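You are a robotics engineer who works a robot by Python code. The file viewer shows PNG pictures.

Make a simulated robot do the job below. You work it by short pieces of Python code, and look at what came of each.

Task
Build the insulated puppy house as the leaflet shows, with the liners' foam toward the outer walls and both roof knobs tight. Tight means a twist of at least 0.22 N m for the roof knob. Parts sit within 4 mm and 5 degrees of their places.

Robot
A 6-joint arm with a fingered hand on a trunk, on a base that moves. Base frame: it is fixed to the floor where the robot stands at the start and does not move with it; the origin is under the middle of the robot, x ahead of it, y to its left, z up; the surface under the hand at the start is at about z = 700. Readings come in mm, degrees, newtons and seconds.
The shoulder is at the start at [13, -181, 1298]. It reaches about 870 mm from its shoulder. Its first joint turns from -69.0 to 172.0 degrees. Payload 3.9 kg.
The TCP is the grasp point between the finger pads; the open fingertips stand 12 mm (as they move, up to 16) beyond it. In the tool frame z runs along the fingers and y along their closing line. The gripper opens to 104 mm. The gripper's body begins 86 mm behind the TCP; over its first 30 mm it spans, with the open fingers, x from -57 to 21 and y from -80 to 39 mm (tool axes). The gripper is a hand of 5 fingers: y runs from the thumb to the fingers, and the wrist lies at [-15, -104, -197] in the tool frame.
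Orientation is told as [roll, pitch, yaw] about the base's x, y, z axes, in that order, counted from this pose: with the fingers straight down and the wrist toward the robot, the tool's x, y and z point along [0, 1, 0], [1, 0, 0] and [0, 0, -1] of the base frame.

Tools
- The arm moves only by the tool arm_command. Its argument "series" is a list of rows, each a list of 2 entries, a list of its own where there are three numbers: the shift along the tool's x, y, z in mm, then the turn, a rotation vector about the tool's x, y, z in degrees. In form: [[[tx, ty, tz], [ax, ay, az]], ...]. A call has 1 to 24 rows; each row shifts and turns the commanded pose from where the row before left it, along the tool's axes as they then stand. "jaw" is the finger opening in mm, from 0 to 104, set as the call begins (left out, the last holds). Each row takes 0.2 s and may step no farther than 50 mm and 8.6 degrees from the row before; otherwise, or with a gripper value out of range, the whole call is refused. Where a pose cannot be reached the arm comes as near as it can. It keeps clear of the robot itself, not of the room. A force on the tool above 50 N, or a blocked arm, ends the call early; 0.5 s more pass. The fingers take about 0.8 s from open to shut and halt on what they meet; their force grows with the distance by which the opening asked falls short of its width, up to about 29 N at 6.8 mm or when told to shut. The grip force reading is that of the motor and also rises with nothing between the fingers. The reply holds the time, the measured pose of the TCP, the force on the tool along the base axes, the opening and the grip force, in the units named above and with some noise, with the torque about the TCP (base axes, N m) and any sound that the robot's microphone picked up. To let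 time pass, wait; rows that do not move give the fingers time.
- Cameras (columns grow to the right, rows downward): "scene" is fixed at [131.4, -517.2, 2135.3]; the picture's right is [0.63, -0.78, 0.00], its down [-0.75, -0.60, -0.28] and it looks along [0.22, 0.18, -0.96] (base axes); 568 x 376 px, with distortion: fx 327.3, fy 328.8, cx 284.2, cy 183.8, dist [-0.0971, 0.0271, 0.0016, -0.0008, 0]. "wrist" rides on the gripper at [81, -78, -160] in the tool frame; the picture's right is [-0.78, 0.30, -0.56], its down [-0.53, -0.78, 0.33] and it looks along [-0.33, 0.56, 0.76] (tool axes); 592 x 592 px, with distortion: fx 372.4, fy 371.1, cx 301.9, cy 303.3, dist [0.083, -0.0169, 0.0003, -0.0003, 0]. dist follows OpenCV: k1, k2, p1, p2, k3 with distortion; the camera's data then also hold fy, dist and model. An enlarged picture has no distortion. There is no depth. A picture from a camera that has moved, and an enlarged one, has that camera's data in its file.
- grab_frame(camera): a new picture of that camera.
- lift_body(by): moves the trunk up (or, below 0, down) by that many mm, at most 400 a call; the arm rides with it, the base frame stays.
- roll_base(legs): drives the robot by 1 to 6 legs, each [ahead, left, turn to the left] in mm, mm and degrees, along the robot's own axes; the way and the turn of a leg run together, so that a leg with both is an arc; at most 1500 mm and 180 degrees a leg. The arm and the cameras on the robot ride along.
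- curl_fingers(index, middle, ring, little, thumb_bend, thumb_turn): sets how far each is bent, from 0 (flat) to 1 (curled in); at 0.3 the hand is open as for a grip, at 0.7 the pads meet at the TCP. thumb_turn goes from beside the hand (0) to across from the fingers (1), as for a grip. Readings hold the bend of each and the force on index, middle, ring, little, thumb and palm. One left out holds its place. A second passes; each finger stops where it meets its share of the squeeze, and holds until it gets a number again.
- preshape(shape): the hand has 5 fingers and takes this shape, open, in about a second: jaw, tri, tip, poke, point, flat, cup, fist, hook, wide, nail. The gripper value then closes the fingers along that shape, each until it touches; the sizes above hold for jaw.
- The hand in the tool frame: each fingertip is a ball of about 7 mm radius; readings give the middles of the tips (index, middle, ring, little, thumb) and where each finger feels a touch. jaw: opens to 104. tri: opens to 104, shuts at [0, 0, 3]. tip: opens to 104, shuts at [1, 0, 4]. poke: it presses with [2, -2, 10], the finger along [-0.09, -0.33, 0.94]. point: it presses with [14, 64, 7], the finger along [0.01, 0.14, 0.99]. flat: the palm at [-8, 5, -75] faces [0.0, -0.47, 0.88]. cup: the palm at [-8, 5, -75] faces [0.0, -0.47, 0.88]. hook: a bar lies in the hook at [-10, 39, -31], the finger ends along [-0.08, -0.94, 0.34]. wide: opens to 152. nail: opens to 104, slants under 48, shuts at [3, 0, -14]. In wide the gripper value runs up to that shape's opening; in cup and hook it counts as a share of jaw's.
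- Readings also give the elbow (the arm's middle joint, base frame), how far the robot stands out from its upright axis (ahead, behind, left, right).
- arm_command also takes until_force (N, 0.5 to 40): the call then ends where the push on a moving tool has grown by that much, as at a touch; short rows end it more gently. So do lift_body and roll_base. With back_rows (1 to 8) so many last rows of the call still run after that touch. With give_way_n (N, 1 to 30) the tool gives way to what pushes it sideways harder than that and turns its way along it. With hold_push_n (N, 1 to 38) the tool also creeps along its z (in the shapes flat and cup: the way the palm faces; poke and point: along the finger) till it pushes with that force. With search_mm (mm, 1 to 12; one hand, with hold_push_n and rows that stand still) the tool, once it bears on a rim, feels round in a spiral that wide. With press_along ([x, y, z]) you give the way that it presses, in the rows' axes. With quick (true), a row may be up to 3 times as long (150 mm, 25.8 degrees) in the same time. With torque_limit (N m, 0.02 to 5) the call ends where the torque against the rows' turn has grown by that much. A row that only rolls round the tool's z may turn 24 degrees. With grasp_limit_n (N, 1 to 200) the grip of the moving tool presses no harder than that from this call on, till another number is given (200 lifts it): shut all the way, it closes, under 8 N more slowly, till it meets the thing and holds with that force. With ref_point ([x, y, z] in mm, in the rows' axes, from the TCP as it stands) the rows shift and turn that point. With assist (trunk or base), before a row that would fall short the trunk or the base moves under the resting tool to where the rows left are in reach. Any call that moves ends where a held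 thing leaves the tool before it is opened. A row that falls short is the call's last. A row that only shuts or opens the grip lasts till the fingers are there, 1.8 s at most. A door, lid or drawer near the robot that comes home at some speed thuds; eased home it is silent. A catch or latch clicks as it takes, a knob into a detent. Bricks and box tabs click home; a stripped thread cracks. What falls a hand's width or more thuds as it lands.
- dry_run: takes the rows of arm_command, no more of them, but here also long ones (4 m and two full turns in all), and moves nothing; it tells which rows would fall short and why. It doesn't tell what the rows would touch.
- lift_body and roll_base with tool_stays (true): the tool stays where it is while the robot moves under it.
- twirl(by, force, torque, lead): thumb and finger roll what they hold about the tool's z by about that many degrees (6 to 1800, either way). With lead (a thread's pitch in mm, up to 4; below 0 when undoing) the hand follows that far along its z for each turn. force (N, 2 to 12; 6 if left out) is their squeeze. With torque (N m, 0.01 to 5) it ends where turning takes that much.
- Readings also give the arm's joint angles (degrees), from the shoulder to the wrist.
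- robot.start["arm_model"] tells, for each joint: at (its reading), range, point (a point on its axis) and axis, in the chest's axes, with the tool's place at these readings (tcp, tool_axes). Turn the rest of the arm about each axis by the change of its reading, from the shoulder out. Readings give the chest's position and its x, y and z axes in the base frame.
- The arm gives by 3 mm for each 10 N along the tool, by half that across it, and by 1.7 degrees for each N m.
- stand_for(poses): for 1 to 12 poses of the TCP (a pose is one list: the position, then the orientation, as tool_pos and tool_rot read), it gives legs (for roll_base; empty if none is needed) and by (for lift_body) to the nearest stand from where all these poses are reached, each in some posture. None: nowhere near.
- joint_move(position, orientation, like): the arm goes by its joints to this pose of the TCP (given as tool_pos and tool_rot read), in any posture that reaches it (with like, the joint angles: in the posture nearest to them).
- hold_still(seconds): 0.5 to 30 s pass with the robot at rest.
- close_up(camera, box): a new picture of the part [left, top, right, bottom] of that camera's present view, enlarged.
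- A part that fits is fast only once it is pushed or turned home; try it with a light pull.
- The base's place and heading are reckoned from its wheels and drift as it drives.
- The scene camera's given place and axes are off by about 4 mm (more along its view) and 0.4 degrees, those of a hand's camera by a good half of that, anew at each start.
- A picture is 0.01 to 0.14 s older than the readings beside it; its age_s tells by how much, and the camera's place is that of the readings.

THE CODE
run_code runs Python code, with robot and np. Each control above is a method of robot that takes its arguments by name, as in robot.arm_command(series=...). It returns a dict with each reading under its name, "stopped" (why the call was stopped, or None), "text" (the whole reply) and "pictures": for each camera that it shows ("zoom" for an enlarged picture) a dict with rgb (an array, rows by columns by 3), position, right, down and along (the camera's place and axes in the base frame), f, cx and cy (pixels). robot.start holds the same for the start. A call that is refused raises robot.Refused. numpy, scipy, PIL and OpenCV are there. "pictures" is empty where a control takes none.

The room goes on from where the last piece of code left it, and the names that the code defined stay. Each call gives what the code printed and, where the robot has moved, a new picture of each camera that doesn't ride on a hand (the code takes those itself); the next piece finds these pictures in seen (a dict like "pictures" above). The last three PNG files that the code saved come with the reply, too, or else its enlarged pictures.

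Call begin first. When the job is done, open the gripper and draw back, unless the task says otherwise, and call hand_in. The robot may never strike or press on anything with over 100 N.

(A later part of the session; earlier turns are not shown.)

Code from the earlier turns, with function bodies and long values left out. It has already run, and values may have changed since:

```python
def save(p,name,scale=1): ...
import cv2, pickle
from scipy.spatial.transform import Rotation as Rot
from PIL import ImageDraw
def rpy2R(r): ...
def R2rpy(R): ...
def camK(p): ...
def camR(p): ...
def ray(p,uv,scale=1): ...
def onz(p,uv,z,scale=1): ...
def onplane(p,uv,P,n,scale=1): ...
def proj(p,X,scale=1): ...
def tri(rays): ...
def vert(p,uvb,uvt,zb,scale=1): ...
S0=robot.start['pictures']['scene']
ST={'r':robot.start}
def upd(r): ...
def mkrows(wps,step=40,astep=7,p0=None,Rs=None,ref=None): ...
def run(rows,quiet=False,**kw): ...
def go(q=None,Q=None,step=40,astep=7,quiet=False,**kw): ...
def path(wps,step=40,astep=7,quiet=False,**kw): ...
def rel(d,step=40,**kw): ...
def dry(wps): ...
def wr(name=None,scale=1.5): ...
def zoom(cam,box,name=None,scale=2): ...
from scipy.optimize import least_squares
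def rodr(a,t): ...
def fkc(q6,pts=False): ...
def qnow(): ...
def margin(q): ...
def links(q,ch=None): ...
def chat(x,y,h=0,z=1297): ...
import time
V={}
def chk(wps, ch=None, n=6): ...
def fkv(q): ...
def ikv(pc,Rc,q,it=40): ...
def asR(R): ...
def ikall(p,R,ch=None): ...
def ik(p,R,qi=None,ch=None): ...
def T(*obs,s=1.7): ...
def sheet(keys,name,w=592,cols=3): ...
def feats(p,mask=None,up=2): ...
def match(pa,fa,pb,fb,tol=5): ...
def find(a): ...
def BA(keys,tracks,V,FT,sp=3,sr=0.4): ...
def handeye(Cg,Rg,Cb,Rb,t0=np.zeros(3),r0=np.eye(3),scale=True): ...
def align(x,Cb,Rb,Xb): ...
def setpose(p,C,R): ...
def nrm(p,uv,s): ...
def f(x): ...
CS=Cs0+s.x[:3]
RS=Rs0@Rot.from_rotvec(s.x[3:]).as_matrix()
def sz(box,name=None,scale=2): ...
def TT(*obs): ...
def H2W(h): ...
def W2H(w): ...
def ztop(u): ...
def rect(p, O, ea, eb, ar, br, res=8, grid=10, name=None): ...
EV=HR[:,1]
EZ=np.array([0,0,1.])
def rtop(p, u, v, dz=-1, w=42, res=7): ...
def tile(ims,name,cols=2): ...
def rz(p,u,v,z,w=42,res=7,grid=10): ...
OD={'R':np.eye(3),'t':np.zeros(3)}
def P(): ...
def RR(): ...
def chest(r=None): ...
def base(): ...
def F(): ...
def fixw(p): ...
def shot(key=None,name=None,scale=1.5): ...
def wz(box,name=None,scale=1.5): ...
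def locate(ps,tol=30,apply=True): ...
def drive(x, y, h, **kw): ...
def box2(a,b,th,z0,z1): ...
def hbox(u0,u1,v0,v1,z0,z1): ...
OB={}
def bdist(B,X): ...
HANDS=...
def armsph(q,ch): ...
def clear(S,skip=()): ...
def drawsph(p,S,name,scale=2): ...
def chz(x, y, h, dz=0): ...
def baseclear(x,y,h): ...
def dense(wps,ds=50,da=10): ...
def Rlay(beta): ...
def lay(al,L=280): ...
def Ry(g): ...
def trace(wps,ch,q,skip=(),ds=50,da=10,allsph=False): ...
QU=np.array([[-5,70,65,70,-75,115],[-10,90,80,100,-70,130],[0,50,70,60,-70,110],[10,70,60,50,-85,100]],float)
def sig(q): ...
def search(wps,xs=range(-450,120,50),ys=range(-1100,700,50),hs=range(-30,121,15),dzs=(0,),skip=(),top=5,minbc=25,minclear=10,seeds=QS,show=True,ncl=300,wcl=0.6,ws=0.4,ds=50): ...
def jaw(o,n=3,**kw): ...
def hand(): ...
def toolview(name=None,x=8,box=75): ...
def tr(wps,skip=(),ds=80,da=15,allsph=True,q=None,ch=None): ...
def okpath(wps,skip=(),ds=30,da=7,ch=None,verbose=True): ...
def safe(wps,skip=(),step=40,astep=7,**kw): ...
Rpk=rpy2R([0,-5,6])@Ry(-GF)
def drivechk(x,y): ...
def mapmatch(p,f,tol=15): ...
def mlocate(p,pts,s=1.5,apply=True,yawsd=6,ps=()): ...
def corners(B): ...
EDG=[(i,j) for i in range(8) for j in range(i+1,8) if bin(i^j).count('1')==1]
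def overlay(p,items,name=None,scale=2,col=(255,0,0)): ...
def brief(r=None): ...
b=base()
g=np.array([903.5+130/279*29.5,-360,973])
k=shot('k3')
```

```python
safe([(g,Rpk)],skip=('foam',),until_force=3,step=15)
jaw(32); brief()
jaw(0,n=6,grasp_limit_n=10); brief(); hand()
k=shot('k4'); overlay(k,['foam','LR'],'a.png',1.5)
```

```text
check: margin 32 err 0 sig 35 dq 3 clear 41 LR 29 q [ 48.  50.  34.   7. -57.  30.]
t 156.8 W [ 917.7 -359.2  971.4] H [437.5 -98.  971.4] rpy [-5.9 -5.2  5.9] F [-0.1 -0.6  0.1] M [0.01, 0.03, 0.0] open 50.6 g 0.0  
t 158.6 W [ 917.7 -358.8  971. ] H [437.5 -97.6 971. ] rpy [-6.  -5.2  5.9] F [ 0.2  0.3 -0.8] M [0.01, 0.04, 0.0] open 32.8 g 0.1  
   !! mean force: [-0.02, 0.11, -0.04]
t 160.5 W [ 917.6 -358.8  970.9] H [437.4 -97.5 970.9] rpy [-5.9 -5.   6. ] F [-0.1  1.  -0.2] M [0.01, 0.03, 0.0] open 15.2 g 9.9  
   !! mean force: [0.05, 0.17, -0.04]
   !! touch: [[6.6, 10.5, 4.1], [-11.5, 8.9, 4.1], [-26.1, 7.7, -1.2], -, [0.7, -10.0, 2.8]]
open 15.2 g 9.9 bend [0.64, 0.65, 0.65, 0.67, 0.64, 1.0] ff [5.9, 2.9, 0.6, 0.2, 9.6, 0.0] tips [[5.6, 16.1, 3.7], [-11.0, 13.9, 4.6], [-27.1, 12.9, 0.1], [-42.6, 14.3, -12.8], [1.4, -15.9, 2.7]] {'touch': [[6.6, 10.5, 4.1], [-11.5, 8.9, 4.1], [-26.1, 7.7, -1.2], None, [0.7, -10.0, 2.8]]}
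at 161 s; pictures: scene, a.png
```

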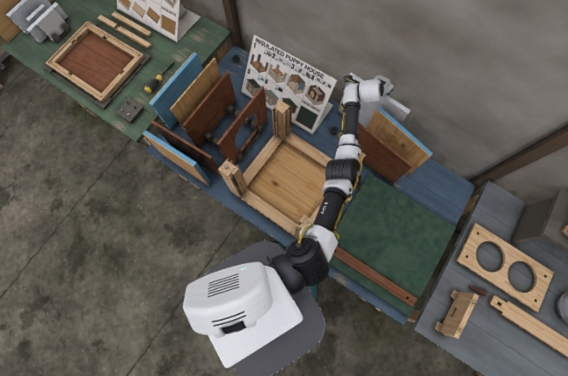

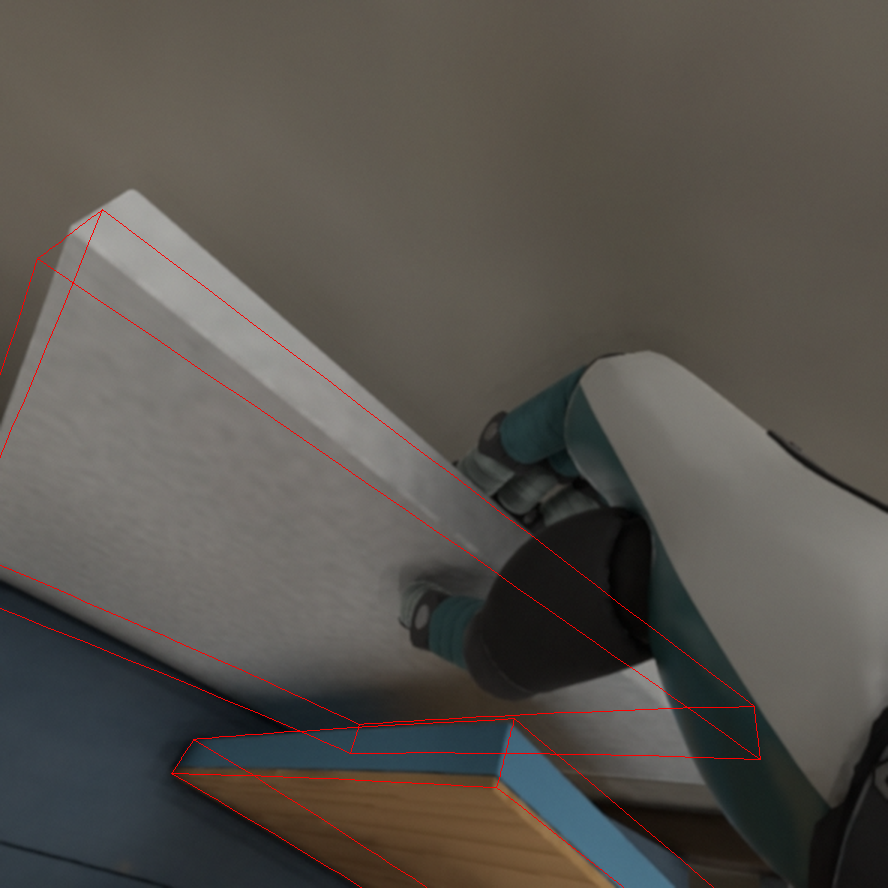

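```python
safe([(P()+[0,0,25],None)],skip=('foam',),step=8)
jaw(0,n=3); brief(); hand()
k=shot('k5'); overlay(k,['foam','LR'],'a.png',1.5); z=sz([320,50,430,150]); overlay(z,['foam','LR'],'b.png',2)
```

```text
check: margin 31 err 0 sig 34 dq 4 clear 41 LR 29 q [ 48.  51.  37.   8. -61.  29.]
t 161.8 W [ 917.3 -358.3  997. ] H [437.1 -97.  997. ] rpy [-6.  -5.2  5.9] F [ 0.1 -0.2 -0.5] M [0.01, -0.01, 0.0] open 15.2 g 10.6  
   !! touch: [[6.0, 9.7, 3.7], [-10.5, 8.5, 3.9], -, [-41.9, 8.2, -13.1], [1.2, -11.3, 2.6]]
t 162.6 W [ 917.2 -358.3  996.8] H [437.  -97.  996.8] rpy [-6.  -5.2  5.9] F [-0.4  0.1  0.2] M [0.01, 0.04, -0.01] open 15.2 g 10.2  
   !! mean force: [-0.31, 0.06, -0.53]
   !! touch: [[5.9, 10.4, 4.3], [-11.1, 9.3, 3.3], [-27.8, 7.5, 0.1], [-41.7, 7.6, -13.2], [0.5, -10.7, 3.5]]
open 15.2 g 10.2 bend [0.65, 0.65, 0.66, 0.67, 0.64, 1.0] ff [5.5, 2.8, 0.7, 0.2, 9.4, 0.1] tips [[4.8, 14.4, 3.8], [-11.0, 13.9, 4.6], [-28.3, 13.5, 0.6], [-43.6, 12.9, -12.2], [1.4, -15.9, 2.7]] {'touch': [[5.9, 10.4, 4.3], [-11.1, 9.3, 3.3], [-27.8, 7.5, 0.1], [-41.7, 7.6, -13.2], [0.5, -10.7, 3.5]]}
at 163 s; pictures: scene, a.png, b.png
```

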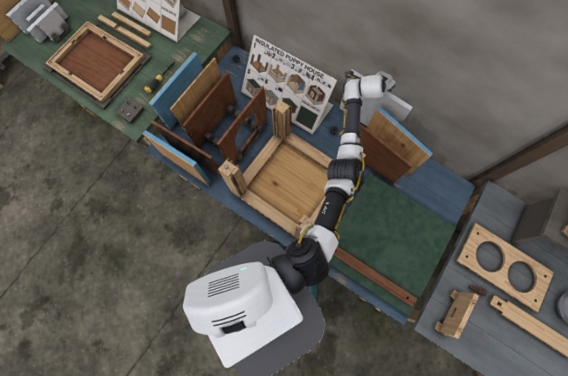

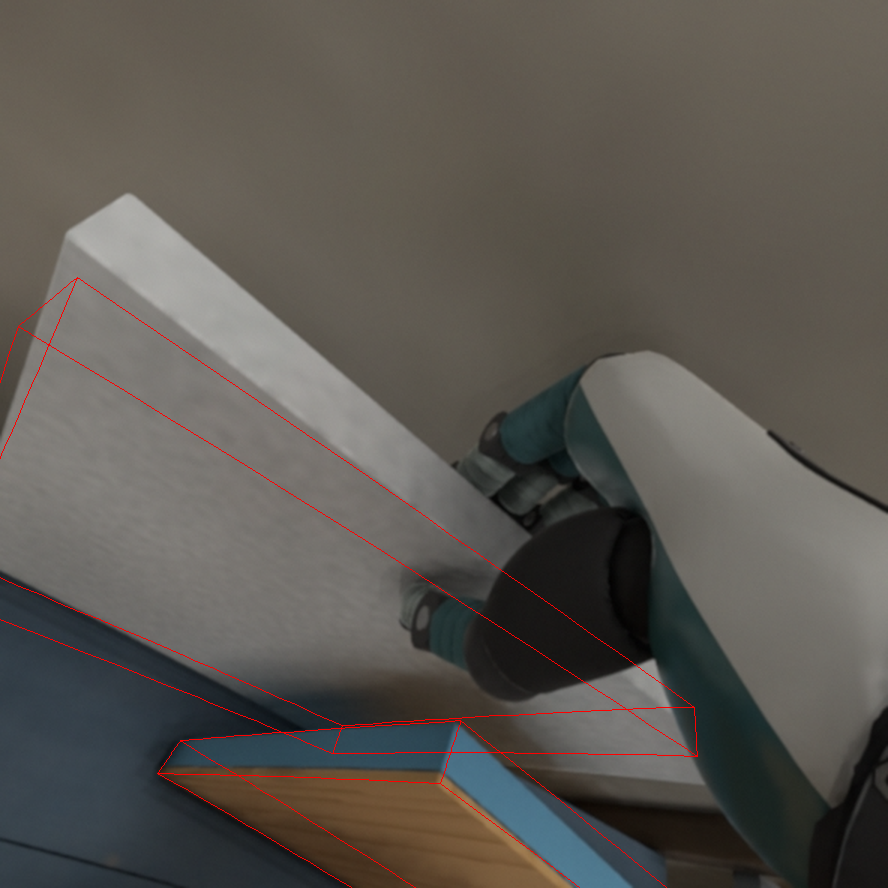

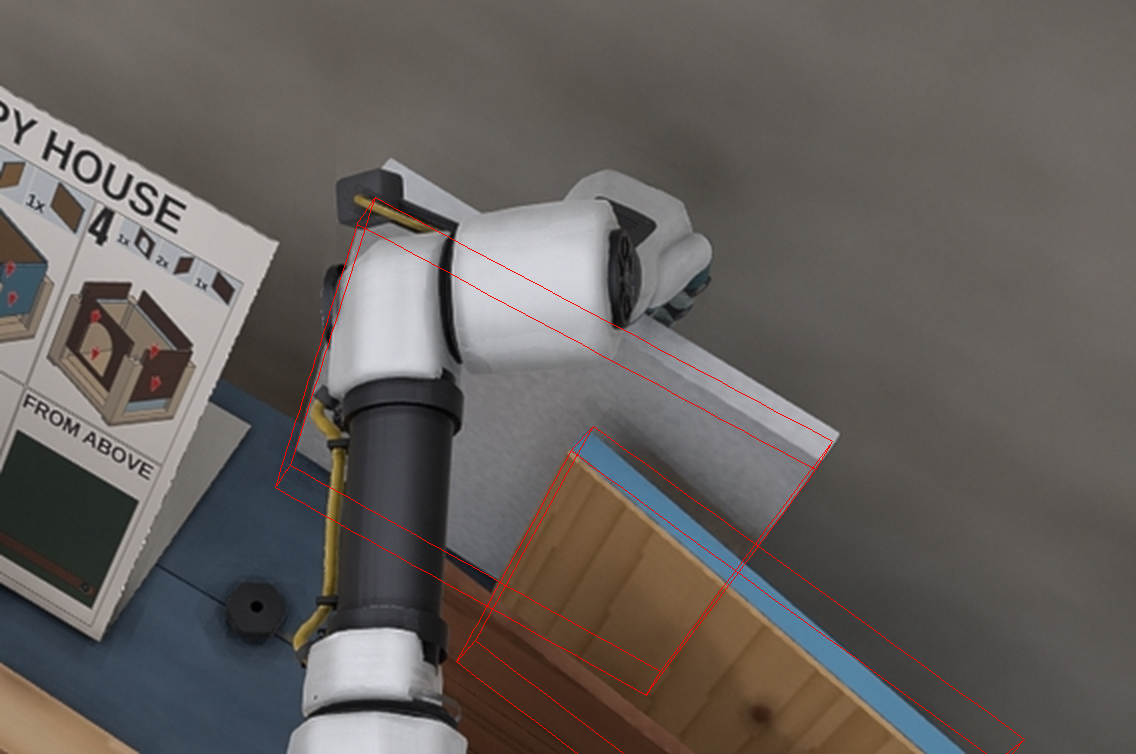

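```python
FACES=[(0,1,3,2),(4,6,7,5),(0,4,5,1),(2,3,7,6),(0,2,6,4),(1,5,7,3)]
def local(L,th,h0,h1=None):
    h1=h0 if h1 is None else h1
    return np.array([[a*L/2,b*th/2,(h0 if a<0 else h1) if c>0 else 0] for a in(-1,1) for b in(-1,1) for c in(-1,1)],float)
class Part:
    def __init__(s,loc,R,t): s.loc=loc;s.R=np.array(R);s.t=np.array(t,float);s.rel=None
    def c(s): return s.loc@s.R.T+s.t
    def attach(s): s.rel=(RR().T@s.R,RR().T@(s.t-P()))
    def follow(s): s.R=RR()@s.rel[0]; s.t=P()+RR()@s.rel[1]
    def at(s,p,R): return s.loc@(R@s.rel[0]).T+p+R@s.rel[1]
    def tool_for(s,R,t): Rt=R@s.rel[0].T; return t-Rt@s.rel[1],Rt
def hit(B,o,X):
    oo=(o-B[0])@B[1]; d=(X-o)@B[1]; d=np.where(np.abs(d)<1e-9,1e-9,d)
    t1=(-B[2]-oo)/d;t2=(B[2]-oo)/d; tn=np.minimum(t1,t2).max(1);tf=np.maximum(t1,t2).min(1)
    return (tn<tf)&(tn<1-2/np.linalg.norm(d,axis=1))&(tf>0)
HMC=np.full((592,592),255,np.uint8)
cv2.fillPoly(HMC,[np.array([(290,300),(325,265),(385,228),(445,225),(592,315),(592,592),(530,592),(470,530),(432,455),(400,452),(335,475),(255,440),(255,380),(320,380),(335,355),(300,345)])],0)
WC=None
def visible(p,X,skip):
    o=p['position']; ok=np.ones(len(X),bool); Xc=(X-o)@camR(p)
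    ok&=(Xc[:,2]>20)&(np.hypot(Xc[:,0],Xc[:,1])<1.3*Xc[:,2])
    uv=proj(p,X); h,w=p['rgb'].shape[:2]; ok&=(uv[:,0]>4)&(uv[:,0]<w-5)&(uv[:,1]>4)&(uv[:,1]<h-5)
    for n,B in OB.items():
        if n not in skip and n!='wall': ok&=~hit(B,o,X)
    if 'odo' in p:
        full=dict(p,f=372.4,fy=371.1,cx=301.9,cy=303.3,dist=WDIST); u=np.clip(proj(full,X),0,591).astype(int); ok&=HMC[u[:,1],u[:,0]]>0
    else:
        S=p['sph']; d=X-o; L=np.linalg.norm(d,axis=1); d/=L[:,None]
        t=(S[:,:3]-o)@d.T; dist=np.sqrt(np.maximum(((S[:,:3]-o)**2).sum(1)[:,None]-t**2,0)); ok&=~((dist<S[:,3:4]+3)&(t<L+20)).any(0)
    return ok
WDIST=V['f1']['dist']
def sz(box,name=None,scale=2):
    p=setpose(zoom('scene',box,name,scale),CS,RS); p['sph']=armsph(qnow(),chest()); return p
def szat(X,half=40,name=None,scale=2):
    c=proj(S0,X)[0]; w=half*568/376; x0=np.clip(c[0]-w,0,568-2*w);y0=np.clip(c[1]-half,0,376-2*half); return sz([x0,y0,x0+2*w,y0+2*half],name,scale)
def fit(part,pics,pts=(),skip=(),rng=(8,4,2.5,2),edges=None,sp=6,sr=3,show=None,pivot=None):
    R0_,t0_=part.R.copy(),part.t.copy(); pv=P() if pivot is None else pivot
    def pose(x): G=Rot.from_rotvec(x[3:]/1000).as_matrix(); return G@R0_,G@(t0_-pv)+pv+x[:3]
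    PT=[(p,nrm(p,uv,s),i) for p,uv,s,i in pts]; x=np.zeros(6); E=[]
    def f(x):
        R,t=pose(x); out=[x[:3]/sp,x[3:]/(sr*17.5)]
        for p,n,i in PT:
            Xc=(R@part.loc[i]+t-p['position'])@camR(p); out.append((Xc[:2]/Xc[2]-n)*Xc[2]/0.7)
        for p,Xl,nn,N in E:
            Xc=(Xl@R.T+t-p['position'])@camR(p); out.append(((Xc[:,:2]/Xc[:,2:]-N)*nn).sum(1)*Xc[:,2]/1.5)
        return np.concatenate(out)
    if PT: x=least_squares(f,x).x
    dbg=[]
    for rg in rng:
        R,t=pose(x); C=part.loc@R.T+t; E=[]; dbg=[]
        for p in pics:
            img=cv2.GaussianBlur(np.sqrt(p['rgb'].astype(np.float32)),(0,0),0.8); K,d=camK(p); XL=[];NN=[];NS=[];UV=[]
            fv=[np.cross(C[a[1]]-C[a[0]],C[a[3]]-C[a[0]])@(p['position']-C[a[0]])>0 for a in FACES]
            for i,j in (edges or EDG):
                if not any(v and i in a and j in a for v,a in zip(fv,FACES)): continue
                L=np.linalg.norm(C[i]-C[j]); tt=np.linspace(0,1,max(3,int(L/8))+2)[1:-1,None]
                Xl=part.loc[i]*(1-tt)+part.loc[j]*tt; X=Xl@R.T+t; ok=visible(p,X,skip)
                for xl,xw in zip(Xl[ok],X[ok]):
                    u0,u1=proj(p,[xw,xw+(C[j]-C[i])/L]); tg=(u1-u0)/np.linalg.norm(u1-u0); nn=np.array([-tg[1],tg[0]])
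                    dep=(xw-p['position'])@p['along']; w=max(1.5,rg*p['f']/dep); s=np.arange(-w-1,w+1.01,0.25)
                    pp=(u0+s[:,None,None]*nn+np.arange(-2,3)[None,:,None]*tg).astype(np.float32)
                    v=cv2.remap(img,pp[...,0],pp[...,1],cv2.INTER_CUBIC,borderMode=cv2.BORDER_REPLICATE).mean(1)
                    gr=np.linalg.norm(v[8:]-v[:-8],axis=1); ss=s[4:-4]; k=(gr*np.exp(-0.5*(ss/w)**2)).argmax()
                    while 0<k<len(gr)-1 and max(gr[k-1],gr[k+1])>gr[k]: k+=1 if gr[k+1]>gr[k-1] else -1
                    if gr[k]<0.45 or k in (0,len(gr)-1): continue
                    uv=u0+ss[k]*nn; XL.append(xl);NN.append(nn);NS.append(nrm(p,uv,1));UV.append(uv)
            if XL: E.append((p,np.array(XL),np.array(NN),np.array(NS)))
            dbg.append(UV)
        so=least_squares(f,x,loss='cauchy',f_scale=max(0.4,rg/5)); x=so.x
    part.R,part.t=pose(x)
    if rng: print('fit: d',x[:3],'rot',np.round(np.degrees(x[3:]/1000),2).tolist(),'n',[len(u) for u in dbg],'res %.2f'%(1.5*np.median(np.abs(so.fun))))
    if show:
        for p,UV,nm in zip(pics,dbg or [[]]*len(pics),show):
            sc=1.5 if 'odo' in p else 2; im=overlay(p,[part.c()],None,sc); D=ImageDraw.Draw(im)
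            for u in UV: u=(u+.5)*sc-.5; D.ellipse([u[0]-1.5,u[1]-1.5,u[0]+1.5,u[1]+1.5],fill=(0,255,0))
            im.save(nm)
def frombox(n,h0,h1=None,L=None):
    B=OB[n]; top=B[0][2]+B[2][2]; return Part(local(L or 2*B[2][0],2*B[2][1],h0,h1),B[1],[B[0][0],B[0][1],top-max(h0,h1 or 0)])
foam=frombox('foam',300,L=280); foam.t[2]+=25; OBfoam=OB.pop('foam')
z['sph']=armsph(qnow(),chest())
fit(foam,[k,z],pts=[(k,(66,235),1.5,1),(k,(129,193),1.5,3),(z,(391,157),2,3),(z,(840,433),2,7),(z,(297,451),2,0)],rng=(4,2.5,2),show=['a.png','b.png'])
foam.attach(); print(foam.c()); print(foam.rel[1],Rot.from_matrix(foam.rel[0]).as_euler('xyz',degrees=True))
```

```text
fit: d [-0.2  0.3  1.6] rot [0.23, -2.14, -4.1] n [82, 45] res 0.18
[[ 912.7 -228.9  726.6]
 [ 901.5 -229.7 1026.4]
 [ 932.7 -228.2  727.3]
 [ 921.5 -229.  1027.1]
 [ 922.2 -508.7  726.2]
 [ 910.9 -509.5 1026. ]
 [ 942.1 -508.1  727. ]
 [ 930.9 -508.9 1026.7]]
[ 17.1 -15.4 269.4] [ 176.5   -5.7 -176. ]
at 163 s; pictures: a.png, b.png
```

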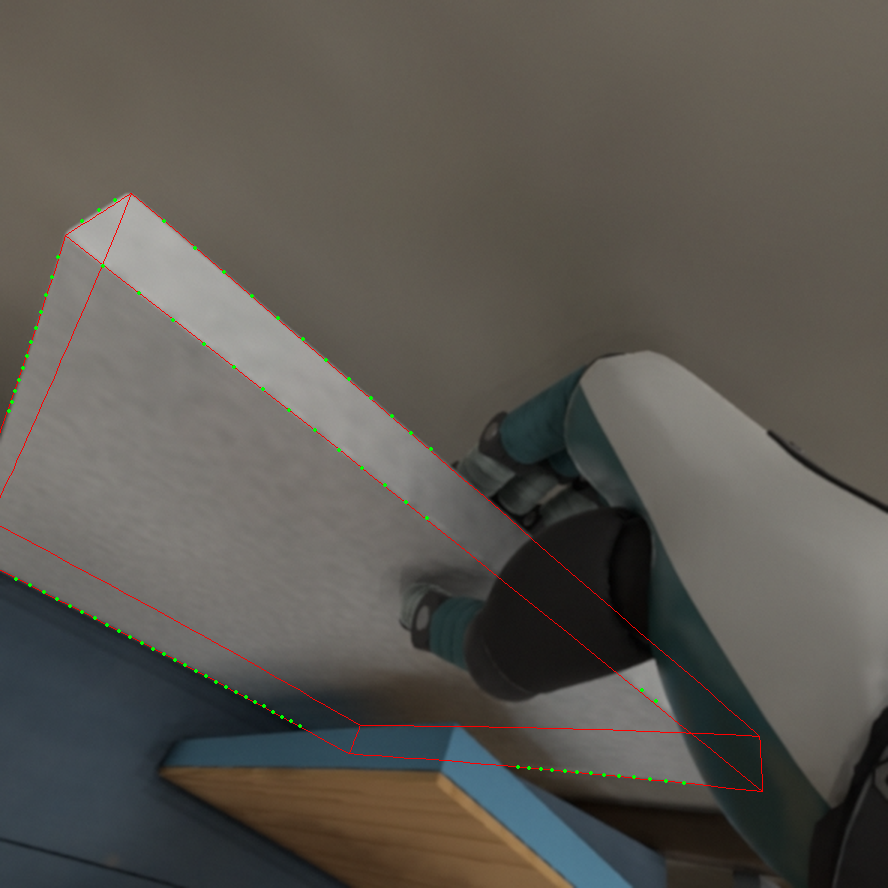

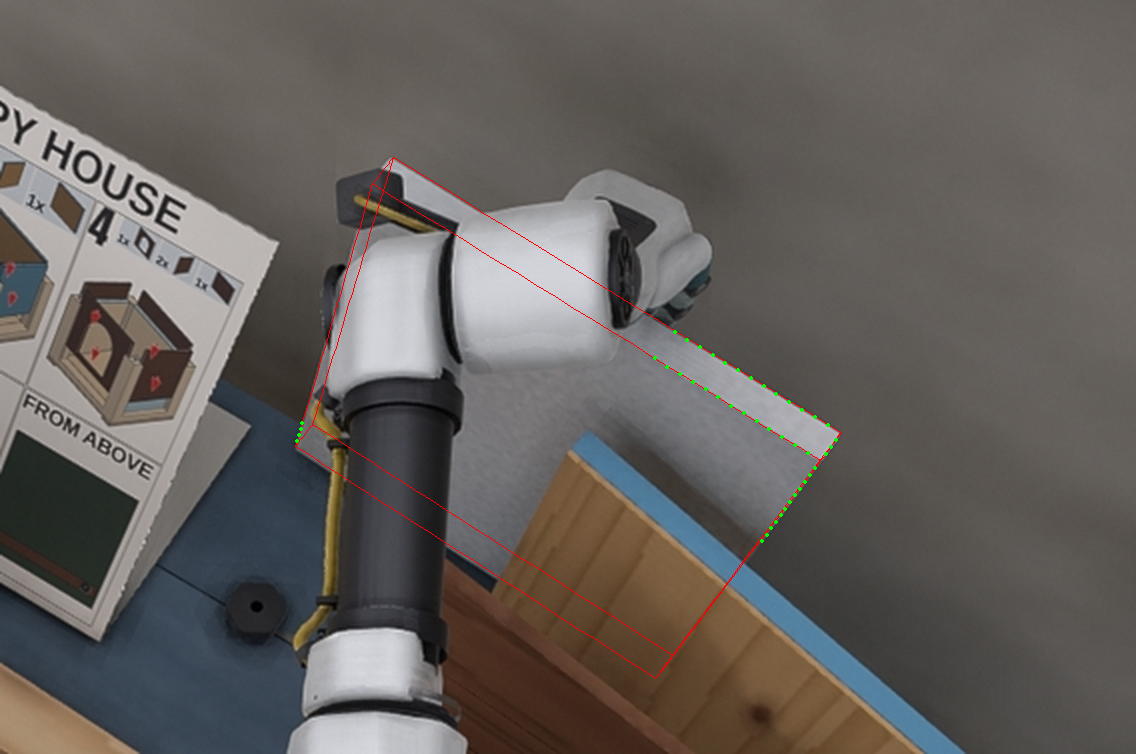

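```python
HELD=[foam]
def edgepts(C,n=24):
    t=np.linspace(0,1,n)[:,None]; E=[C[i]*(1-t)+C[j]*t for i,j in EDG]
    g=np.linspace(0,1,16); a,b=[m.reshape(-1,1) for m in np.meshgrid(g,g)]
    for o in (0,2): E.append(C[o]*(1-a)*(1-b)+C[o+4]*a*(1-b)+C[o+1]*(1-a)*b+C[o+5]*a*b)
    return np.vstack(E)
def partclear(C,skip=()):
    X=edgepts(C); return clear(np.c_[X,np.zeros(len(X))],skip)
def okpath(wps,skip=(),ds=25,da=6,ch=None,verbose=True,pskip=(),start=None,q=None):
    ch=ch or chest(); q=qnow() if q is None else q; mg=999;em=0;cl=(1e9,'',0);pc=(1e9,'',0);sg=1e9;dq=0
    for p,R in dense([start or (P(),RR())]+list(wps),ds,da):
        q2,e=ik(p,R,q,ch)
        if e>0.5: q2,e=ik(p,R,np.where(np.arange(6)==2,q2+15,q2),ch)
        dq=max(dq,np.abs(q2-q).max()); q=q2; mg=min(mg,margin(q));em=max(em,e);cl=min(cl,clear(armsph(q,ch),skip));sg=min(sg,sig(q)[0])
        if HELD: pc=min(pc,partclear(HELD[0].at(p,R),tuple(skip)+tuple(pskip)))
    if verbose: print('  check: margin %.0f err %.0f sig %.0f dq %.0f'%(mg,em,sg,dq),'arm %.0f %s %d'%cl,('part %.0f %s'%pc[:2]) if HELD else '','q',q.round())
    ST['q']=q
    return em<4 and cl[0]>3 and pc[0]>3
def safe(wps,skip=(),step=40,astep=7,pskip=(),**kw):
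    wps=[(P() if p is None else p,RR() if R is None else R) for p,R in wps]
    if not okpath(wps,skip,pskip=pskip): raise Exception('path not ok')
    r=path(wps,step,astep,**kw)
    if HELD: HELD[0].follow()
    return r
def drivechk(x,y,h=None):
    b=base(); c,C=chest(); m=(1e9,'',0);pc=(1e9,'',0); h=b[2] if h is None else h; bc=1e9
    st=[(b[:2]+(np.array([x,y])-b[:2])*t,b[2]) for t in np.linspace(0,1,14)]+[(np.array([x,y]),b[2]+(h-b[2])*t) for t in np.linspace(0,1,10)]
    for xy,hh in st:
        G=Rot.from_euler('z',hh-b[2],degrees=True).as_matrix(); T_=lambda X:(X-np.r_[b[:2],0])@G.T+np.r_[xy,0]
        m=min(m,clear(armsph(qnow(),(T_(c),G@C)))); bc=min(bc,baseclear(*xy,hh))
        if HELD: pc=min(pc,partclear(T_(HELD[0].at(P(),RR()))))
    print('drive: arm %.0f %s %d'%m,'part %.0f %s'%pc[:2],'base %.0f'%bc); return min(m[0],pc[0])
safe([(P()+[-3,0,120],None)],step=20)
upd(robot.lift_body(by=80)); brief(); foam.follow()
safe([(P()+[-15,-5,90],None)],step=20)
print(foam.c().min(0))
```

```text
check: margin 36 err 0 sig 40 dq 4 arm 45 wall 33 part 25 LR q [ 61.  53.  43.   4. -75.  22.]
t 164.4 W [ 915.3 -358.5 1117.5] H [ 435.1  -97.1 1117.5] rpy [-6.  -5.2  5.9] F [ 0.5 -0.3 -0.7] M [0.0, -0.03, -0.01] open 15.3 g 9.4  
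   !! touch: [[5.9, 10.2, 3.1], [-11.7, 8.9, 5.0], [-27.0, 8.1, -0.2], [-43.0, 7.6, -11.9], [0.4, -11.2, 2.9]]
t 166.0 W [ 914.6 -358.5 1195.5] H [ 434.4  -97.1 1195.5] rpy [-6.1 -5.2  5.9] F [-0.2 -0.5 -0.8] M [-0.01, 0.0, 0.01] open 15.3 g 10.0  
   !! touch: [[5.9, 9.5, 2.8], [-11.7, 7.8, 3.0], [-26.7, 7.4, 0.3], [-43.2, 7.3, -11.5], [-0.5, -11.0, 3.3]]
  check: margin 32 err 0 sig 45 dq 4 arm 48 wall 33 part 23 LR q [ 74.  51.  43.  -4. -83.  16.]
t 167.4 W [ 899.1 -363.3 1286.8] H [ 418.7 -101.  1286.8] rpy [-6.1 -5.2  6. ] F [ 0.4 -0.3  0.1] M [0.02, -0.01, 0.01] open 15.2 g 9.9  
   !! touch: [[5.7, 9.3, 3.5], [-11.0, 8.0, 3.8], [-26.5, 7.0, 0.2], [-42.9, 5.8, -11.6], [0.0, -10.3, 3.0]]
[ 883.2 -514.5 1016.4]
at 167 s; pictures: scene
```

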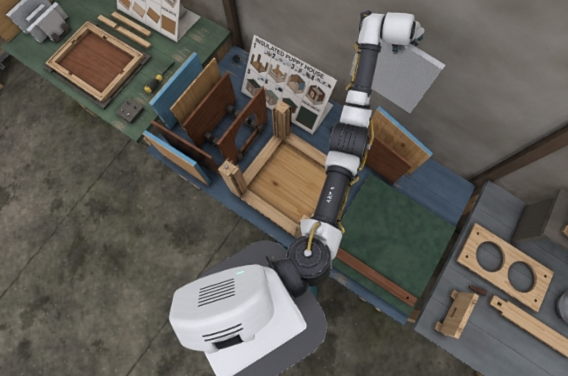

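```python
def laypose(al,th,zf,gap=2,dz=0,du=0):
    a=np.radians(al); h=-EV*np.cos(a)+EZ*np.sin(a); n=-EV*np.sin(a)-EZ*np.cos(a); R=np.array([np.cross(n,h),n,h]).T
    return R,H2W([du,152.3-th/2*np.sin(a)-gap,zf+th/2*np.cos(a)+dz])
def Rz(a): return Rot.from_euler('z',a,degrees=True).as_matrix()
LB_=(-135,-570,70); drivechk(*LB_)
ch=chz(*LB_); b=base(); st=(P()+[LB_[0]-b[0],LB_[1]-b[1],0],RR())
p1,R1=foam.tool_for(*laypose(50,20,721,gap=70,dz=200))
mid=(np.array([620,-370,1290]),Rz(45)@Rlay(72)@Ry(-6))
wps=[mid,(p1+[30,0,90],R1),(p1,R1),foam.tool_for(*laypose(50,20,721,gap=40,dz=50)),foam.tool_for(*laypose(50,20,721,gap=5))]+[foam.tool_for(*laypose(a,20,721)) for a in (40,30)]
q=qnow()
for w in wps:
    print(W2H(w[0]),R2rpy(w[1])); okpath([w],ch=ch,start=st,q=q); q=ST['q']; st=w
```

```text
drive: arm 66 wall 33 part 38 WR base 31
[ 139.7  -92.5 1290. ] [ -6.   18.  -41.9]
  check: margin 0 err 5 sig 0 dq 13 arm 188 studR 8 part 31 postBR q [ 105.   36.    2.  -29. -101.   67.]
[  40.8 -100.9 1224.3] [ -2.7  36.8 -81.9]
  check: margin 0 err 185 sig 3 dq 21 arm 145 studR 6 part 69 postFL q [  39.   67.   92.   71. -115.  154.]
[  10.9  -99.2 1134.3] [ -2.7  36.8 -81.9]
  check: margin 0 err 102 sig 2 dq 14 arm 155 studR 34 part 60 postBL q [ -1.  92. 103.  94. -90. 163.]
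[ 10.9 -69.2 984.3] [ -2.7  36.8 -81.9]
  check: margin 9 err 1 sig 2 dq 13 arm 92 ribFR 26 part 22 sillF q [-56. 129.  90. 132. -36. 147.]
[ 10.9 -34.2 934.3] [ -2.7  36.8 -81.9]
  check: margin 0 err 73 sig 45 dq 11 arm 92 ribFR 26 part 2 sillB q [-66. 142.  75. 161. -32. 130.]
[ 10.9 -63.3 902.2] [ -1.5  46.8 -81.1]
  check: margin 0 err 116 sig 36 dq 12 arm 83 ribBR 27 part 2 sillL q [-66. 135.  77. 164. -22. 110.]
[ 10.9 -88.8 864.6] [  0.4  56.7 -79.6]
  check: margin 0 err 253 sig 27 dq 20 arm 41 ribBR 25 part 1 sillL q [-66. 130.  72. 164. -19.  80.]
at 167 s; pictures: none, as the robot has not moved
```

```python
def laywps(part,th,zf,a0,aend=11,bmin=28,n=6):
    out=[]
    for a in np.linspace(a0,aend,n):
        R,t=laypose(a,th,zf); p,Rt=part.tool_for(R,t)
        if a<bmin: Rt=part.tool_for(*laypose(bmin,th,zf))[1]
        out.append((p,Rt))
    return out
for a0,hi in ((45,(40,280)),(38,(25,280)),(45,(30,60))):
    print(a0,hi)
    wps=[foam.tool_for(*laypose(a0,20,721,gap=hi[0],dz=hi[1])),foam.tool_for(*laypose(a0,20,721,gap=25,dz=50))]+laywps(foam,20,721,a0)
    wps.append((wps[-1][0]-EV*50,wps[-1][1]))
    r=search(wps,top=4,seeds=np.vstack([QU,[[40,50,70,45,-105,150]]]),xs=range(-300,0,20),ys=range(-900,-300,25),hs=range(40,101,10),minclear=0,minbc=32)
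```

```text
45 (40, 280)
6.8 (-180, -650, 80, 0) m6 s16 cl14 ribFR [  23.   80.   86.   82. -108.  157.] [  1.  50.  46.  81. -53. 112.]
6.4 (-140, -575, 70, 0) m6 s21 cl26 ribFR [  21.   79.  100.   86. -109.  163.] [ -8.  48.  65.  75. -53. 119.]
5.6 (-160, -750, 90, 0) m7 s14 cl21 ribFR [  23.   80.   80.   80. -107.  161.] [ -3.  51.  47.  82. -49. 121.]
5.1 (-140, -475, 60, 0) m5 s23 cl11 ribFR [  21.   78.  104.   88. -110.  157.] [ -4.  47.  62.  75. -59. 108.]
38 (25, 280)
11.8 (-160, -700, 80, 0) m11 s30 cl19 ribFR [ 20.  77.  89.  82. -99. 160.] [  5.  46.  49.  72. -55. 119.]
11.2 (-120, -525, 60, 0) m11 s34 cl18 ribFR [  18.   75.  108.   87. -101.  160.] [ -3.  43.  68.  66. -60. 116.]
9.6 (-160, -600, 70, 0) m14 s24 cl16 ribFR [ 16.  80.  96.  87. -96. 158.] [  3.  45.  55.  71. -58. 114.]
8.7 (-140, -625, 70, 0) m8 s48 cl24 ribFR [  24.   69.   99.   78. -106.  161.] [  1.  43.  61.  66. -58. 120.]
45 (30, 60)
18.0 (-140, -700, 80, 0) m17 s58 cl31 ribFR [ 18.  51.  78.  52. -97. 151.] [ -2.  46.  59.  70. -53. 126.]
17.9 (-100, -825, 90, 0) m18 s44 cl34 ribFR [ 28.  46.  66.  44. -97. 153.] [  1.  44.  57.  64. -51. 138.]
17.1 (-140, -675, 80, 0) m17 s66 cl32 ribFR [ 10.  57.  83.  60. -93. 155.] [ -8.  49.  62.  75. -50. 127.]
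16.4 (-160, -650, 80, 0) m18 s56 cl27 ribFR [  5.  63.  83.  66. -88. 154.] [ -8.  51.  57.  81. -50. 120.]
at 167 s; pictures: none, as the robot has not moved
```

```python
def fkw(q,ch=None):
    c,C=ch or chest(); a,B,_,_=fkv(np.array([q],float)); return C@a[0]+c,C@B[0]
def jwps(qs,ch=None,q=None,dq=5):
    q=qnow() if q is None else q; out=[]
    for q1 in qs:
        n=max(1,int(np.ceil(np.abs(q1-q).max()/dq)))
        out+=[fkw(q+(q1-q)*t,ch) for t in np.arange(1,n+1)/n]; q=np.array(q1,float)
    return out
LB_=(-150,-695,80)
assert drivechk(*LB_)>20
drive(*LB_); foam.follow(); print(W2H(foam.c()),qnow())
hi=foam.tool_for(*laypose(38,20,721,gap=25,dz=290)); qh,e=ik(*hi,np.array([20,77,89,82,-99,160.])); print(qh,e)
w=jwps([qh]); okpath(w)
for p,R in w[::3]: print(W2H(p),R2rpy(R),'%.0f %s'%partclear(foam.at(p,R))[:2],foam.at(p,R)[:,2].min().round())
```

```text
drive: arm 66 wall 33 part 33 postBR base 31
t 170.5 W [ 686.4 -418.8 1288.3] H [ 203.3 -144.8 1288.3] rpy [-6.  -5.3 15.6] F [-0.2  0.2  0. ] M [-0.03, 0.0, -0.03] open 15.3 g 10.1  
   !! touch: [[6.4, 8.9, 3.3], [-10.2, 7.9, 2.9], [-26.5, 7.5, -0.2], [-43.1, 6.4, -12.8], [-0.1, -11.0, 2.6]]
base [-157.9 -686.7   79.8] stands out [464.0, 304.0, 297.0, 837.0]
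[[ 184.5  -16.6 1018.1]
 [ 172.9  -18.8 1317.9]
 [ 204.3  -13.7 1018.9]
 [ 192.7  -15.9 1318.7]
 [ 225.9 -293.6 1017.7]
 [ 214.3 -295.7 1317.5]
 [ 245.7 -290.6 1018.5]
 [ 234.1 -292.8 1318.2]] [ 73.7  51.4  43.6  -4.4 -83.8  15.6]
[  6.9  91.1  91.3  95.7 -85.9 161.2] 0.322623932754023
  check: margin 11 err 0 sig 3 dq 5 arm 180 studR 34 part -17 postBR q [  8.  90.  91.  95. -87. 161.]
[ 201.5 -144.2 1284. ] [-2.  -5.3 12.6] 29 postBR 1004.0
[ 204.7 -143.5 1271.9] [ 9.5 -3.6  3.9] 0 postBR 971.0
[ 203.9 -140.9 1266.5] [19.7  0.5 -3.5] -15 postBR 958.0
[ 198.3 -135.9 1265.1] [28.2  6.5 -9.6] 21 postBR 961.0
[ 187.1 -128.3 1264.9] [ 34.5  14.  -14.5] 66 postBR 974.0
[ 169.9 -118.6 1263.3] [ 38.3  22.7 -19.1] 109 postBL 994.0
[ 146.7 -107.9 1257.7] [ 39.   32.  -24.7] 106 postBL 1013.0
[ 117.4  -97.7 1246.4] [ 35.5  40.9 -33.1] 113 ribBL 1028.0
[  82.2  -90.4 1228.4] [ 25.8  48.1 -46.8] 79 ribFL 1033.0
[  41.3  -88.5 1204.1] [ 10.1  50.7 -66.5] 35 postFL 1025.0
at 171 s; pictures: scene
```

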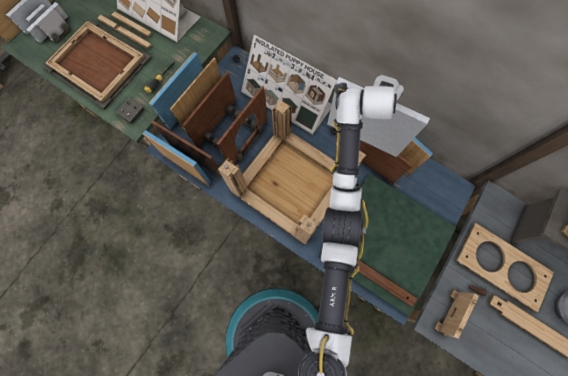

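```python
def slocate(part,z,pts=(),rng=(15,8,4,2),show='b.png',skip=()):
    part.follow(); R0_,t0_=part.R.copy(),part.t.copy(); pv=P()
    fit(part,[z],pts=pts,rng=rng,sp=np.array([15,15,0.7]),sr=np.array([.15,.15,1.]),show=[show] if show else None,skip=skip)
    G=part.R@R0_.T; G=Rz(np.degrees(np.arctan2(G[1,0],G[0,0]))); m0=(part.loc@R0_.T+t0_).mean(0); m1=part.c().mean(0); m1[2]=m0[2]
    OD['R']=G@OD['R']; OD['t']=G@(OD['t']-m0)+m1; part.follow(); print('base now',base())
def refit(part,show='a.png',rng=(5,3,2),sp=1.5,sr=2,**kw):
    part.follow(); k=shot(); fit(part,[k],rng=rng,sp=sp,sr=sr,show=[show] if show else None,**kw); part.attach(); return k
k=refit(foam)
z=szat(foam.c().mean(0),55); slocate(foam,z)
```

```text
fit: d [-0.2 -0.2  0.1] rot [-0.1, -1.55, -0.5] n [113] res 0.09
fit: d [-4.6 -1.2  4.3] rot [-0.07, 0.09, -0.2] n [89] res 0.10
base now [-163.6 -685.    79.6]
at 171 s; pictures: a.png, b.png
```

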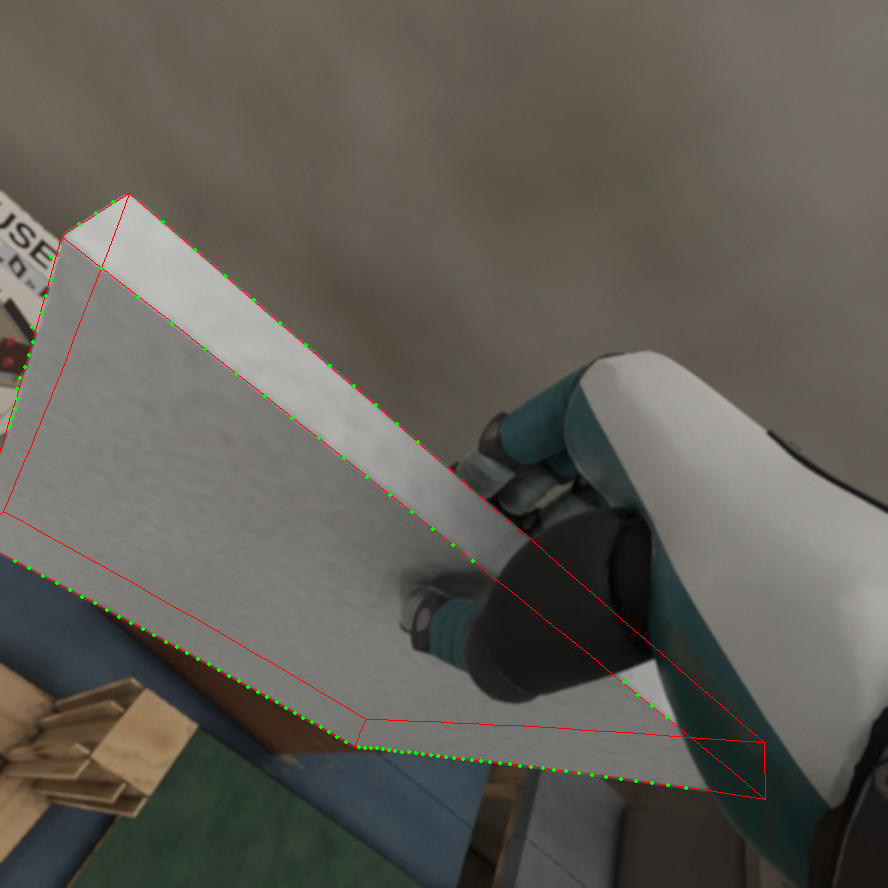

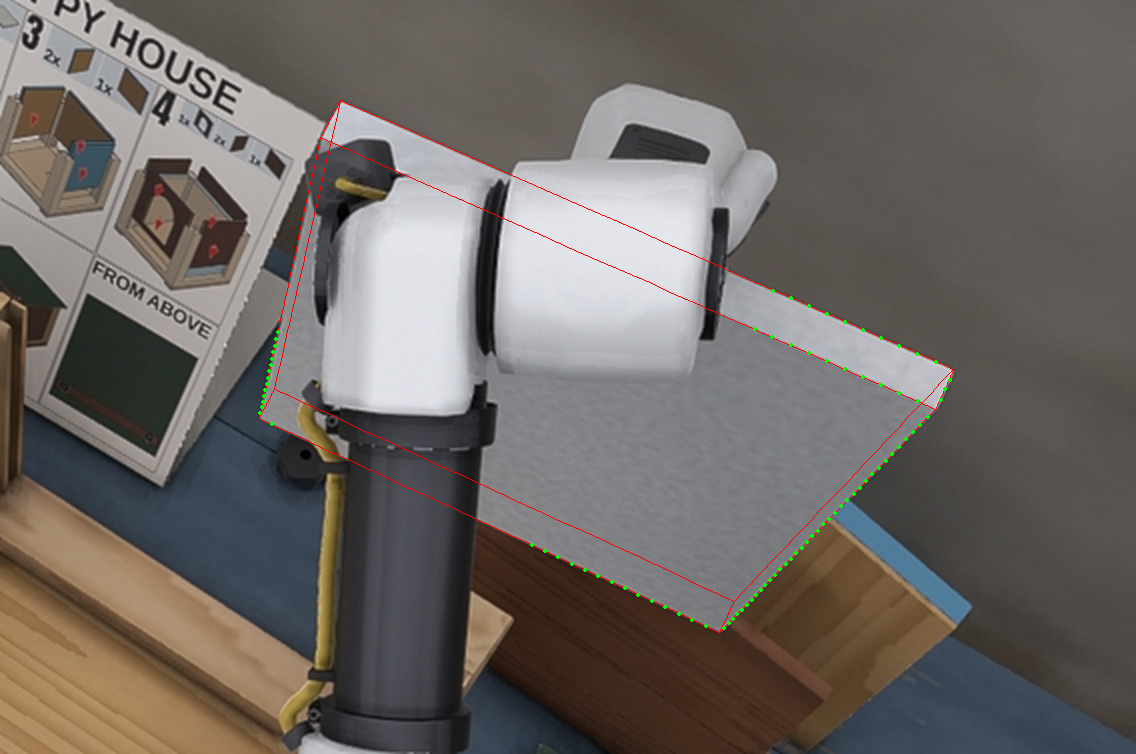

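```python
def slocate(part,z,pts=(),rng=(15,8,4,2),show='b.png',skip=()):
    part.follow(); R0_,t0_=part.R.copy(),part.t.copy(); pv=P()
    fit(part,[z],pts=pts,rng=rng,sp=np.array([15,15,0.1]),sr=np.array([.1,.1,1.]),show=[show] if show else None,skip=skip)
    G=part.R@R0_.T; G=Rz(np.degrees(np.arctan2(G[1,0],G[0,0]))); m0=(part.loc@R0_.T+t0_).mean(0); m1=part.c().mean(0); m1[2]=m0[2]
    OD['R']=G@OD['R']; OD['t']=G@(OD['t']-m0)+m1; part.follow(); print('base now',base())
slocate(foam,z,rng=(4,2),show=None)
def chmoved(x,y,h):
    b=base(); c,C=chest(); G=Rz(h-b[2]); return G@(c-np.r_[b[:2],0])+[x,y,0],G@C
hi=foam.tool_for(*laypose(38,20,721,gap=25,dz=280))
low=[foam.tool_for(*laypose(38,20,721,gap=25,dz=50))]+laywps(foam,20,721,38); low.append((low[-1][0]-EV*50,low[-1][1]))
H0=HELD[:]; HELD.clear()
for x in (-150,-125,-100):
  for y in (-700,-730,-760):
    ch=chmoved(x,y,80); qh,e=ik(*hi,np.array([20,70,89,72,-99,160.]),ch); print(x,y,qh.round(),round(e),sig(qh).round(),end='')
    okpath(low,ch=ch,start=hi,q=qh,skip=('sillR',))
HELD[:]=H0
```

```text
fit: d [ 2.6 -0.2  0. ] rot [-0.0, 0.28, 0.33] n [89] res 0.19
base now [-160.  -690.1   79.9]
-150 -700 [  5.  91.  93.  95. -82. 163.] 0 [0.]  check: margin 9 err 2 sig 0 dq 10 arm 4 ribBR 30  q [ -0.  47.  56.  72. -52. 123.]
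-150 -730 [  31.   65.   88.   69. -107.  160.] 0 [53.]  check: margin 8 err 0 sig 31 dq 8 arm 4 ribBR 30  q [  8.  44.  50.  67. -54. 122.]
-150 -760 [  41.   54.   81.   55. -114.  154.] 0 [66.]  check: margin 0 err 826 sig 0 dq 173 arm 4 ribBR 30  q [ 170.  110.    2. -113. -103.  133.]
-125 -700 [  1.  94. 100.  96. -77. 170.] 37 [8.]  check: margin 2 err 37 sig 1 dq 43 arm 4 ribBR 30  q [ -7.  47.  65.  70. -49. 131.]
-125 -730 [  25.   69.   95.   74. -104.  166.] 0 [48.]  check: margin 6 err 0 sig 47 dq 9 arm 4 ribBR 30  q [  0.  44.  61.  65. -52. 130.]
-125 -760 [  37.   56.   88.   60. -113.  160.] 0 [66.]  check: margin 2 err 0 sig 44 dq 8 arm 4 ribBR 30  q [  8.  41.  55.  61. -55. 128.]
-100 -700 [  0.  94. 107.  93. -75. 172.] 60 [8.]  check: margin 0 err 63 sig 0 dq 27 arm 4 ribBR 30  q [-12.  46.  73.  66. -48. 138.]
-100 -730 [  21.   73.  101.   79. -100.  172.] 0 [40.]  check: margin 0 err 0 sig 38 dq 10 arm 4 ribBR 30  q [ -5.  43.  69.  62. -51. 137.]
-100 -760 [  33.   57.   94.   64. -113.  166.] 0 [66.]  check: margin 2 err 0 sig 66 dq 9 arm 4 ribBR 30  q [  2.  40.  64.  58. -54. 135.]
at 171 s; pictures: none, as the robot has not moved
```

```python
HANDS[8]=[84,-82,-166,22]; HANDS[9]=[52,-88,-172,18]
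def plan(q1,ch=None,q0=None,N=9,cl=35,mg=10,sg=30,up=0,skip=(),init=None):
    ch=ch or chest(); q0=qnow() if q0 is None else q0
    Q=np.linspace(q0,q1,N+2)[1:-1] if init is None else init
    names=[n for n in OB if n not in skip]; Cc=np.array([OB[n][0] for n in names]);Rr=np.array([OB[n][1] for n in names]);Hh=np.array([OB[n][2] for n in names])
    def dist(X):
        d=np.abs(np.einsum('bni,bij->bnj',X[None]-Cc[:,None],Rr))-Hh[:,None]; return np.linalg.norm(np.maximum(d,0),axis=-1)+np.minimum(d.max(-1),0)
    if HELD:
        h=HELD[0]; t=np.linspace(0,1,12)[:,None]; L=np.vstack([h.loc[i]*(1-t)+h.loc[j]*t for i,j in EDG if (i^j)!=2]); L=L@h.rel[0].T+h.rel[1]
    def knot(q):
        S=armsph(q,ch); r=[max(0,cl-(dist(S[:,:3])-S[:,3]).min())]; p,R=fkw(q,ch)
        r+=[max(0,cl-dist(L@R.T+p).min()) if HELD else 0, 2*max(0,mg-margin(q)), max(0,sg-sig(q)[0])]
        r+=list(up*57*(R@HELD[0].rel[0])[:2,2]) if HELD else [0,0]
        return np.array(r)
    def f(x):
        A=np.vstack([q0,x.reshape(N,6),q1]); return np.r_[0.25*np.diff(A,axis=0).ravel(),0.3*np.diff(A,2,axis=0).ravel(),np.concatenate([knot(q) for q in A[1:-1]])]
    D1=np.diff(np.eye(N+2),axis=0)[:,1:-1];D2=np.diff(np.eye(N+2),2,axis=0)[:,1:-1]; Jl=np.vstack([0.25*np.kron(D1,np.eye(6)),0.3*np.kron(D2,np.eye(6))])
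    def jac(x):
        J=np.zeros((6*N,6*N))
        for k,q in enumerate(x.reshape(N,6)):
            b=knot(q)
            for j in range(6): J[6*k:6*k+6,6*k+j]=(knot(q+0.2*np.eye(6)[j])-b)/0.2
        return np.vstack([Jl,J])
    s=least_squares(f,Q.ravel(),jac,max_nfev=30); return list(s.x.reshape(N,6))+[np.array(q1,float)]
assert drivechk(-150,-724)>20
drive(-150,-724,80); foam.follow()
hi=foam.tool_for(*laypose(38,20,721,gap=30,dz=280)); qh,e=ik(*hi,np.array([20,70,89,72,-99,160.])); print(qh,e,sig(qh))
t=time.time(); qs=plan(qh); w=jwps(qs); okpath(w); print(time.time()-t)
for q in qs:
    p,R=fkw(q); print(q.round(),W2H(p),R2rpy(R),'%.0f %s'%partclear(foam.at(p,R))[:2],foam.at(p,R)[:,2].min().round())
```

```text
drive: arm 196 studR 8 part 37 postBR base 226
t 172.1 W [ 693.9 -456.7 1288.1] H [ 208.7 -183.1 1288.1] rpy [-5.9 -5.3 15.7] F [-0.2 -0.1 -0.3] M [0.01, 0.0, 0.02] open 15.3 g 10.0  
   !! touch: [[5.6, 8.3, 3.0], [-10.3, 7.9, 3.1], [-27.2, 7.5, -0.3], [-43.0, 5.8, -13.2], [0.1, -12.0, 3.2]]
base [-147.7 -725.7   80. ] stands out [462.0, 318.0, 295.0, 838.0]
[  26.2   69.5   89.9   73.9 -103.7  161.3] 0.0002535439742935487 [46.1]
  check: margin 11 err 0 sig 46 dq 5 arm 171 studR 34 part 20 postFL q [  26.   69.   90.   74. -104.  161.]
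3.3436360359191895
[ 71.  56.  50.   4. -89.  29.] [ 203.3 -196.4 1307. ] [ 6.5 -3.5  5.2] 45 postBR 1011.0
[ 68.  59.  55.  12. -93.  43.] [ 191.6 -190.8 1319.3] [17.5  1.2 -2.3] 34 postBR 1012.0
[ 65.  60.  61.  21. -96.  58.] [ 171.5 -164.6 1320.5] [26.5  8.4 -6.8] 35 ribBR 1016.0
[ 60.  61.  65.  30. -99.  72.] [ 149.4 -137.4 1309.3] [ 32.2  17.  -10.6] 106 ribBR 1019.0
[  55.   62.   69.   38. -100.   87.] [ 128.1 -115.7 1292.9] [ 35.3  25.8 -15.3] 144 postBL 1024.0
[  49.   63.   74.   45. -101.  102.] [ 108.1 -101.5 1274.3] [ 35.6  34.4 -21.9] 138 ribBL 1030.0
[  43.   64.   78.   52. -102.  117.] [  87.7  -93.3 1253.5] [ 32.6  42.1 -31.1] 99 postFL 1033.0
[  38.   66.   82.   60. -102.  132.] [  65.3  -89.8 1230. ] [ 25.1  48.2 -44.1] 63 postFL 1031.0
[  32.   68.   86.   67. -103.  146.] [  40.   -90.9 1203.5] [ 13.4  51.3 -61.2] 35 postFL 1021.0
[  26.   69.   90.   74. -104.  161.] [  11.1  -97.  1174.8] [  0.1  50.2 -79.9] 20 postFL 1001.0
at 172 s; pictures: scene
```

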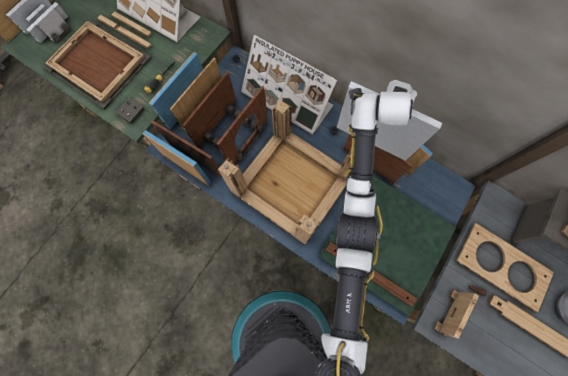

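```python
def jrun(qs,step=30,astep=5,**kw):
    p0,R0_=fkw(qnow()); dp=P()-p0; dR=R0_.T@RR()
    w=[(p+dp,R@dR) for p,R in jwps(qs)]
    return safe(w,step=step,astep=astep,**kw)
jrun(qs[:3]); k=refit(foam,rng=(12,6,3,2),sr=5)
jrun(qs[3:6]); k=refit(foam,rng=(12,6,3,2),sr=5); print(qnow(),foam.rel[1],W2H(foam.c()))
```

```text
check: margin 19 err 0 sig 47 dq 5 arm 211 studR 8 part 24 postBR q [ 64.  61.  61.  22. -96.  58.]
t 175.0 W [ 657.9 -440.3 1317.5] H [ 173.7 -164.7 1317.5] rpy [26.5  8.6 -6.8] F [-0.3  0.5  0.4] M [-0.03, -0.05, 0.0] open 15.7 g 9.7  
   !! touch: [[5.8, 9.2, 2.6], [-11.1, 7.3, 4.6], [-25.8, 6.7, -0.4], [-42.9, 6.6, -11.7], [-0.4, -12.2, 3.4]]
fit: d [-0.9  0.1  0.5] rot [0.16, -1.53, -0.12] n [107] res 0.08
  check: margin 15 err 0 sig 48 dq 5 arm 210 studR 6 part 30 ribBR q [  49.   63.   72.   45. -100.  101.]
t 177.9 W [ 592.6 -380.1 1270. ] H [ 111.7 -101.1 1270. ] rpy [ 35.7  34.2 -21.7] F [-0.2 -0.2 -0.5] M [-0.04, -0.02, -0.03] open 15.7 g 10.1  
   !! touch: [[6.2, 8.9, 2.9], [-11.3, 7.7, 3.4], [-27.3, 6.6, 0.6], [-42.8, 6.8, -11.6], [-0.2, -12.0, 2.5]]
fit: d [ 0.1 -0.6  0.8] rot [-0.54, -0.42, -0.42] n [113] res 0.18
[  48.9   62.9   73.3   45.1 -100.6  101.6] [ 16.    0.1 268.5] [[ 167.3  176.2 1174.5]
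 [ 196.9  -55.9 1362.2]
 [ 181.4  168.5 1162.7]
 [ 211.1  -63.6 1350.4]
 [ -28.5   35.8 1031.9]
 [   1.2 -196.3 1219.6]
 [ -14.4   28.1 1020.1]
 [  15.3 -204.  1207.8]]
at 178 s; pictures: scene, a.png
```

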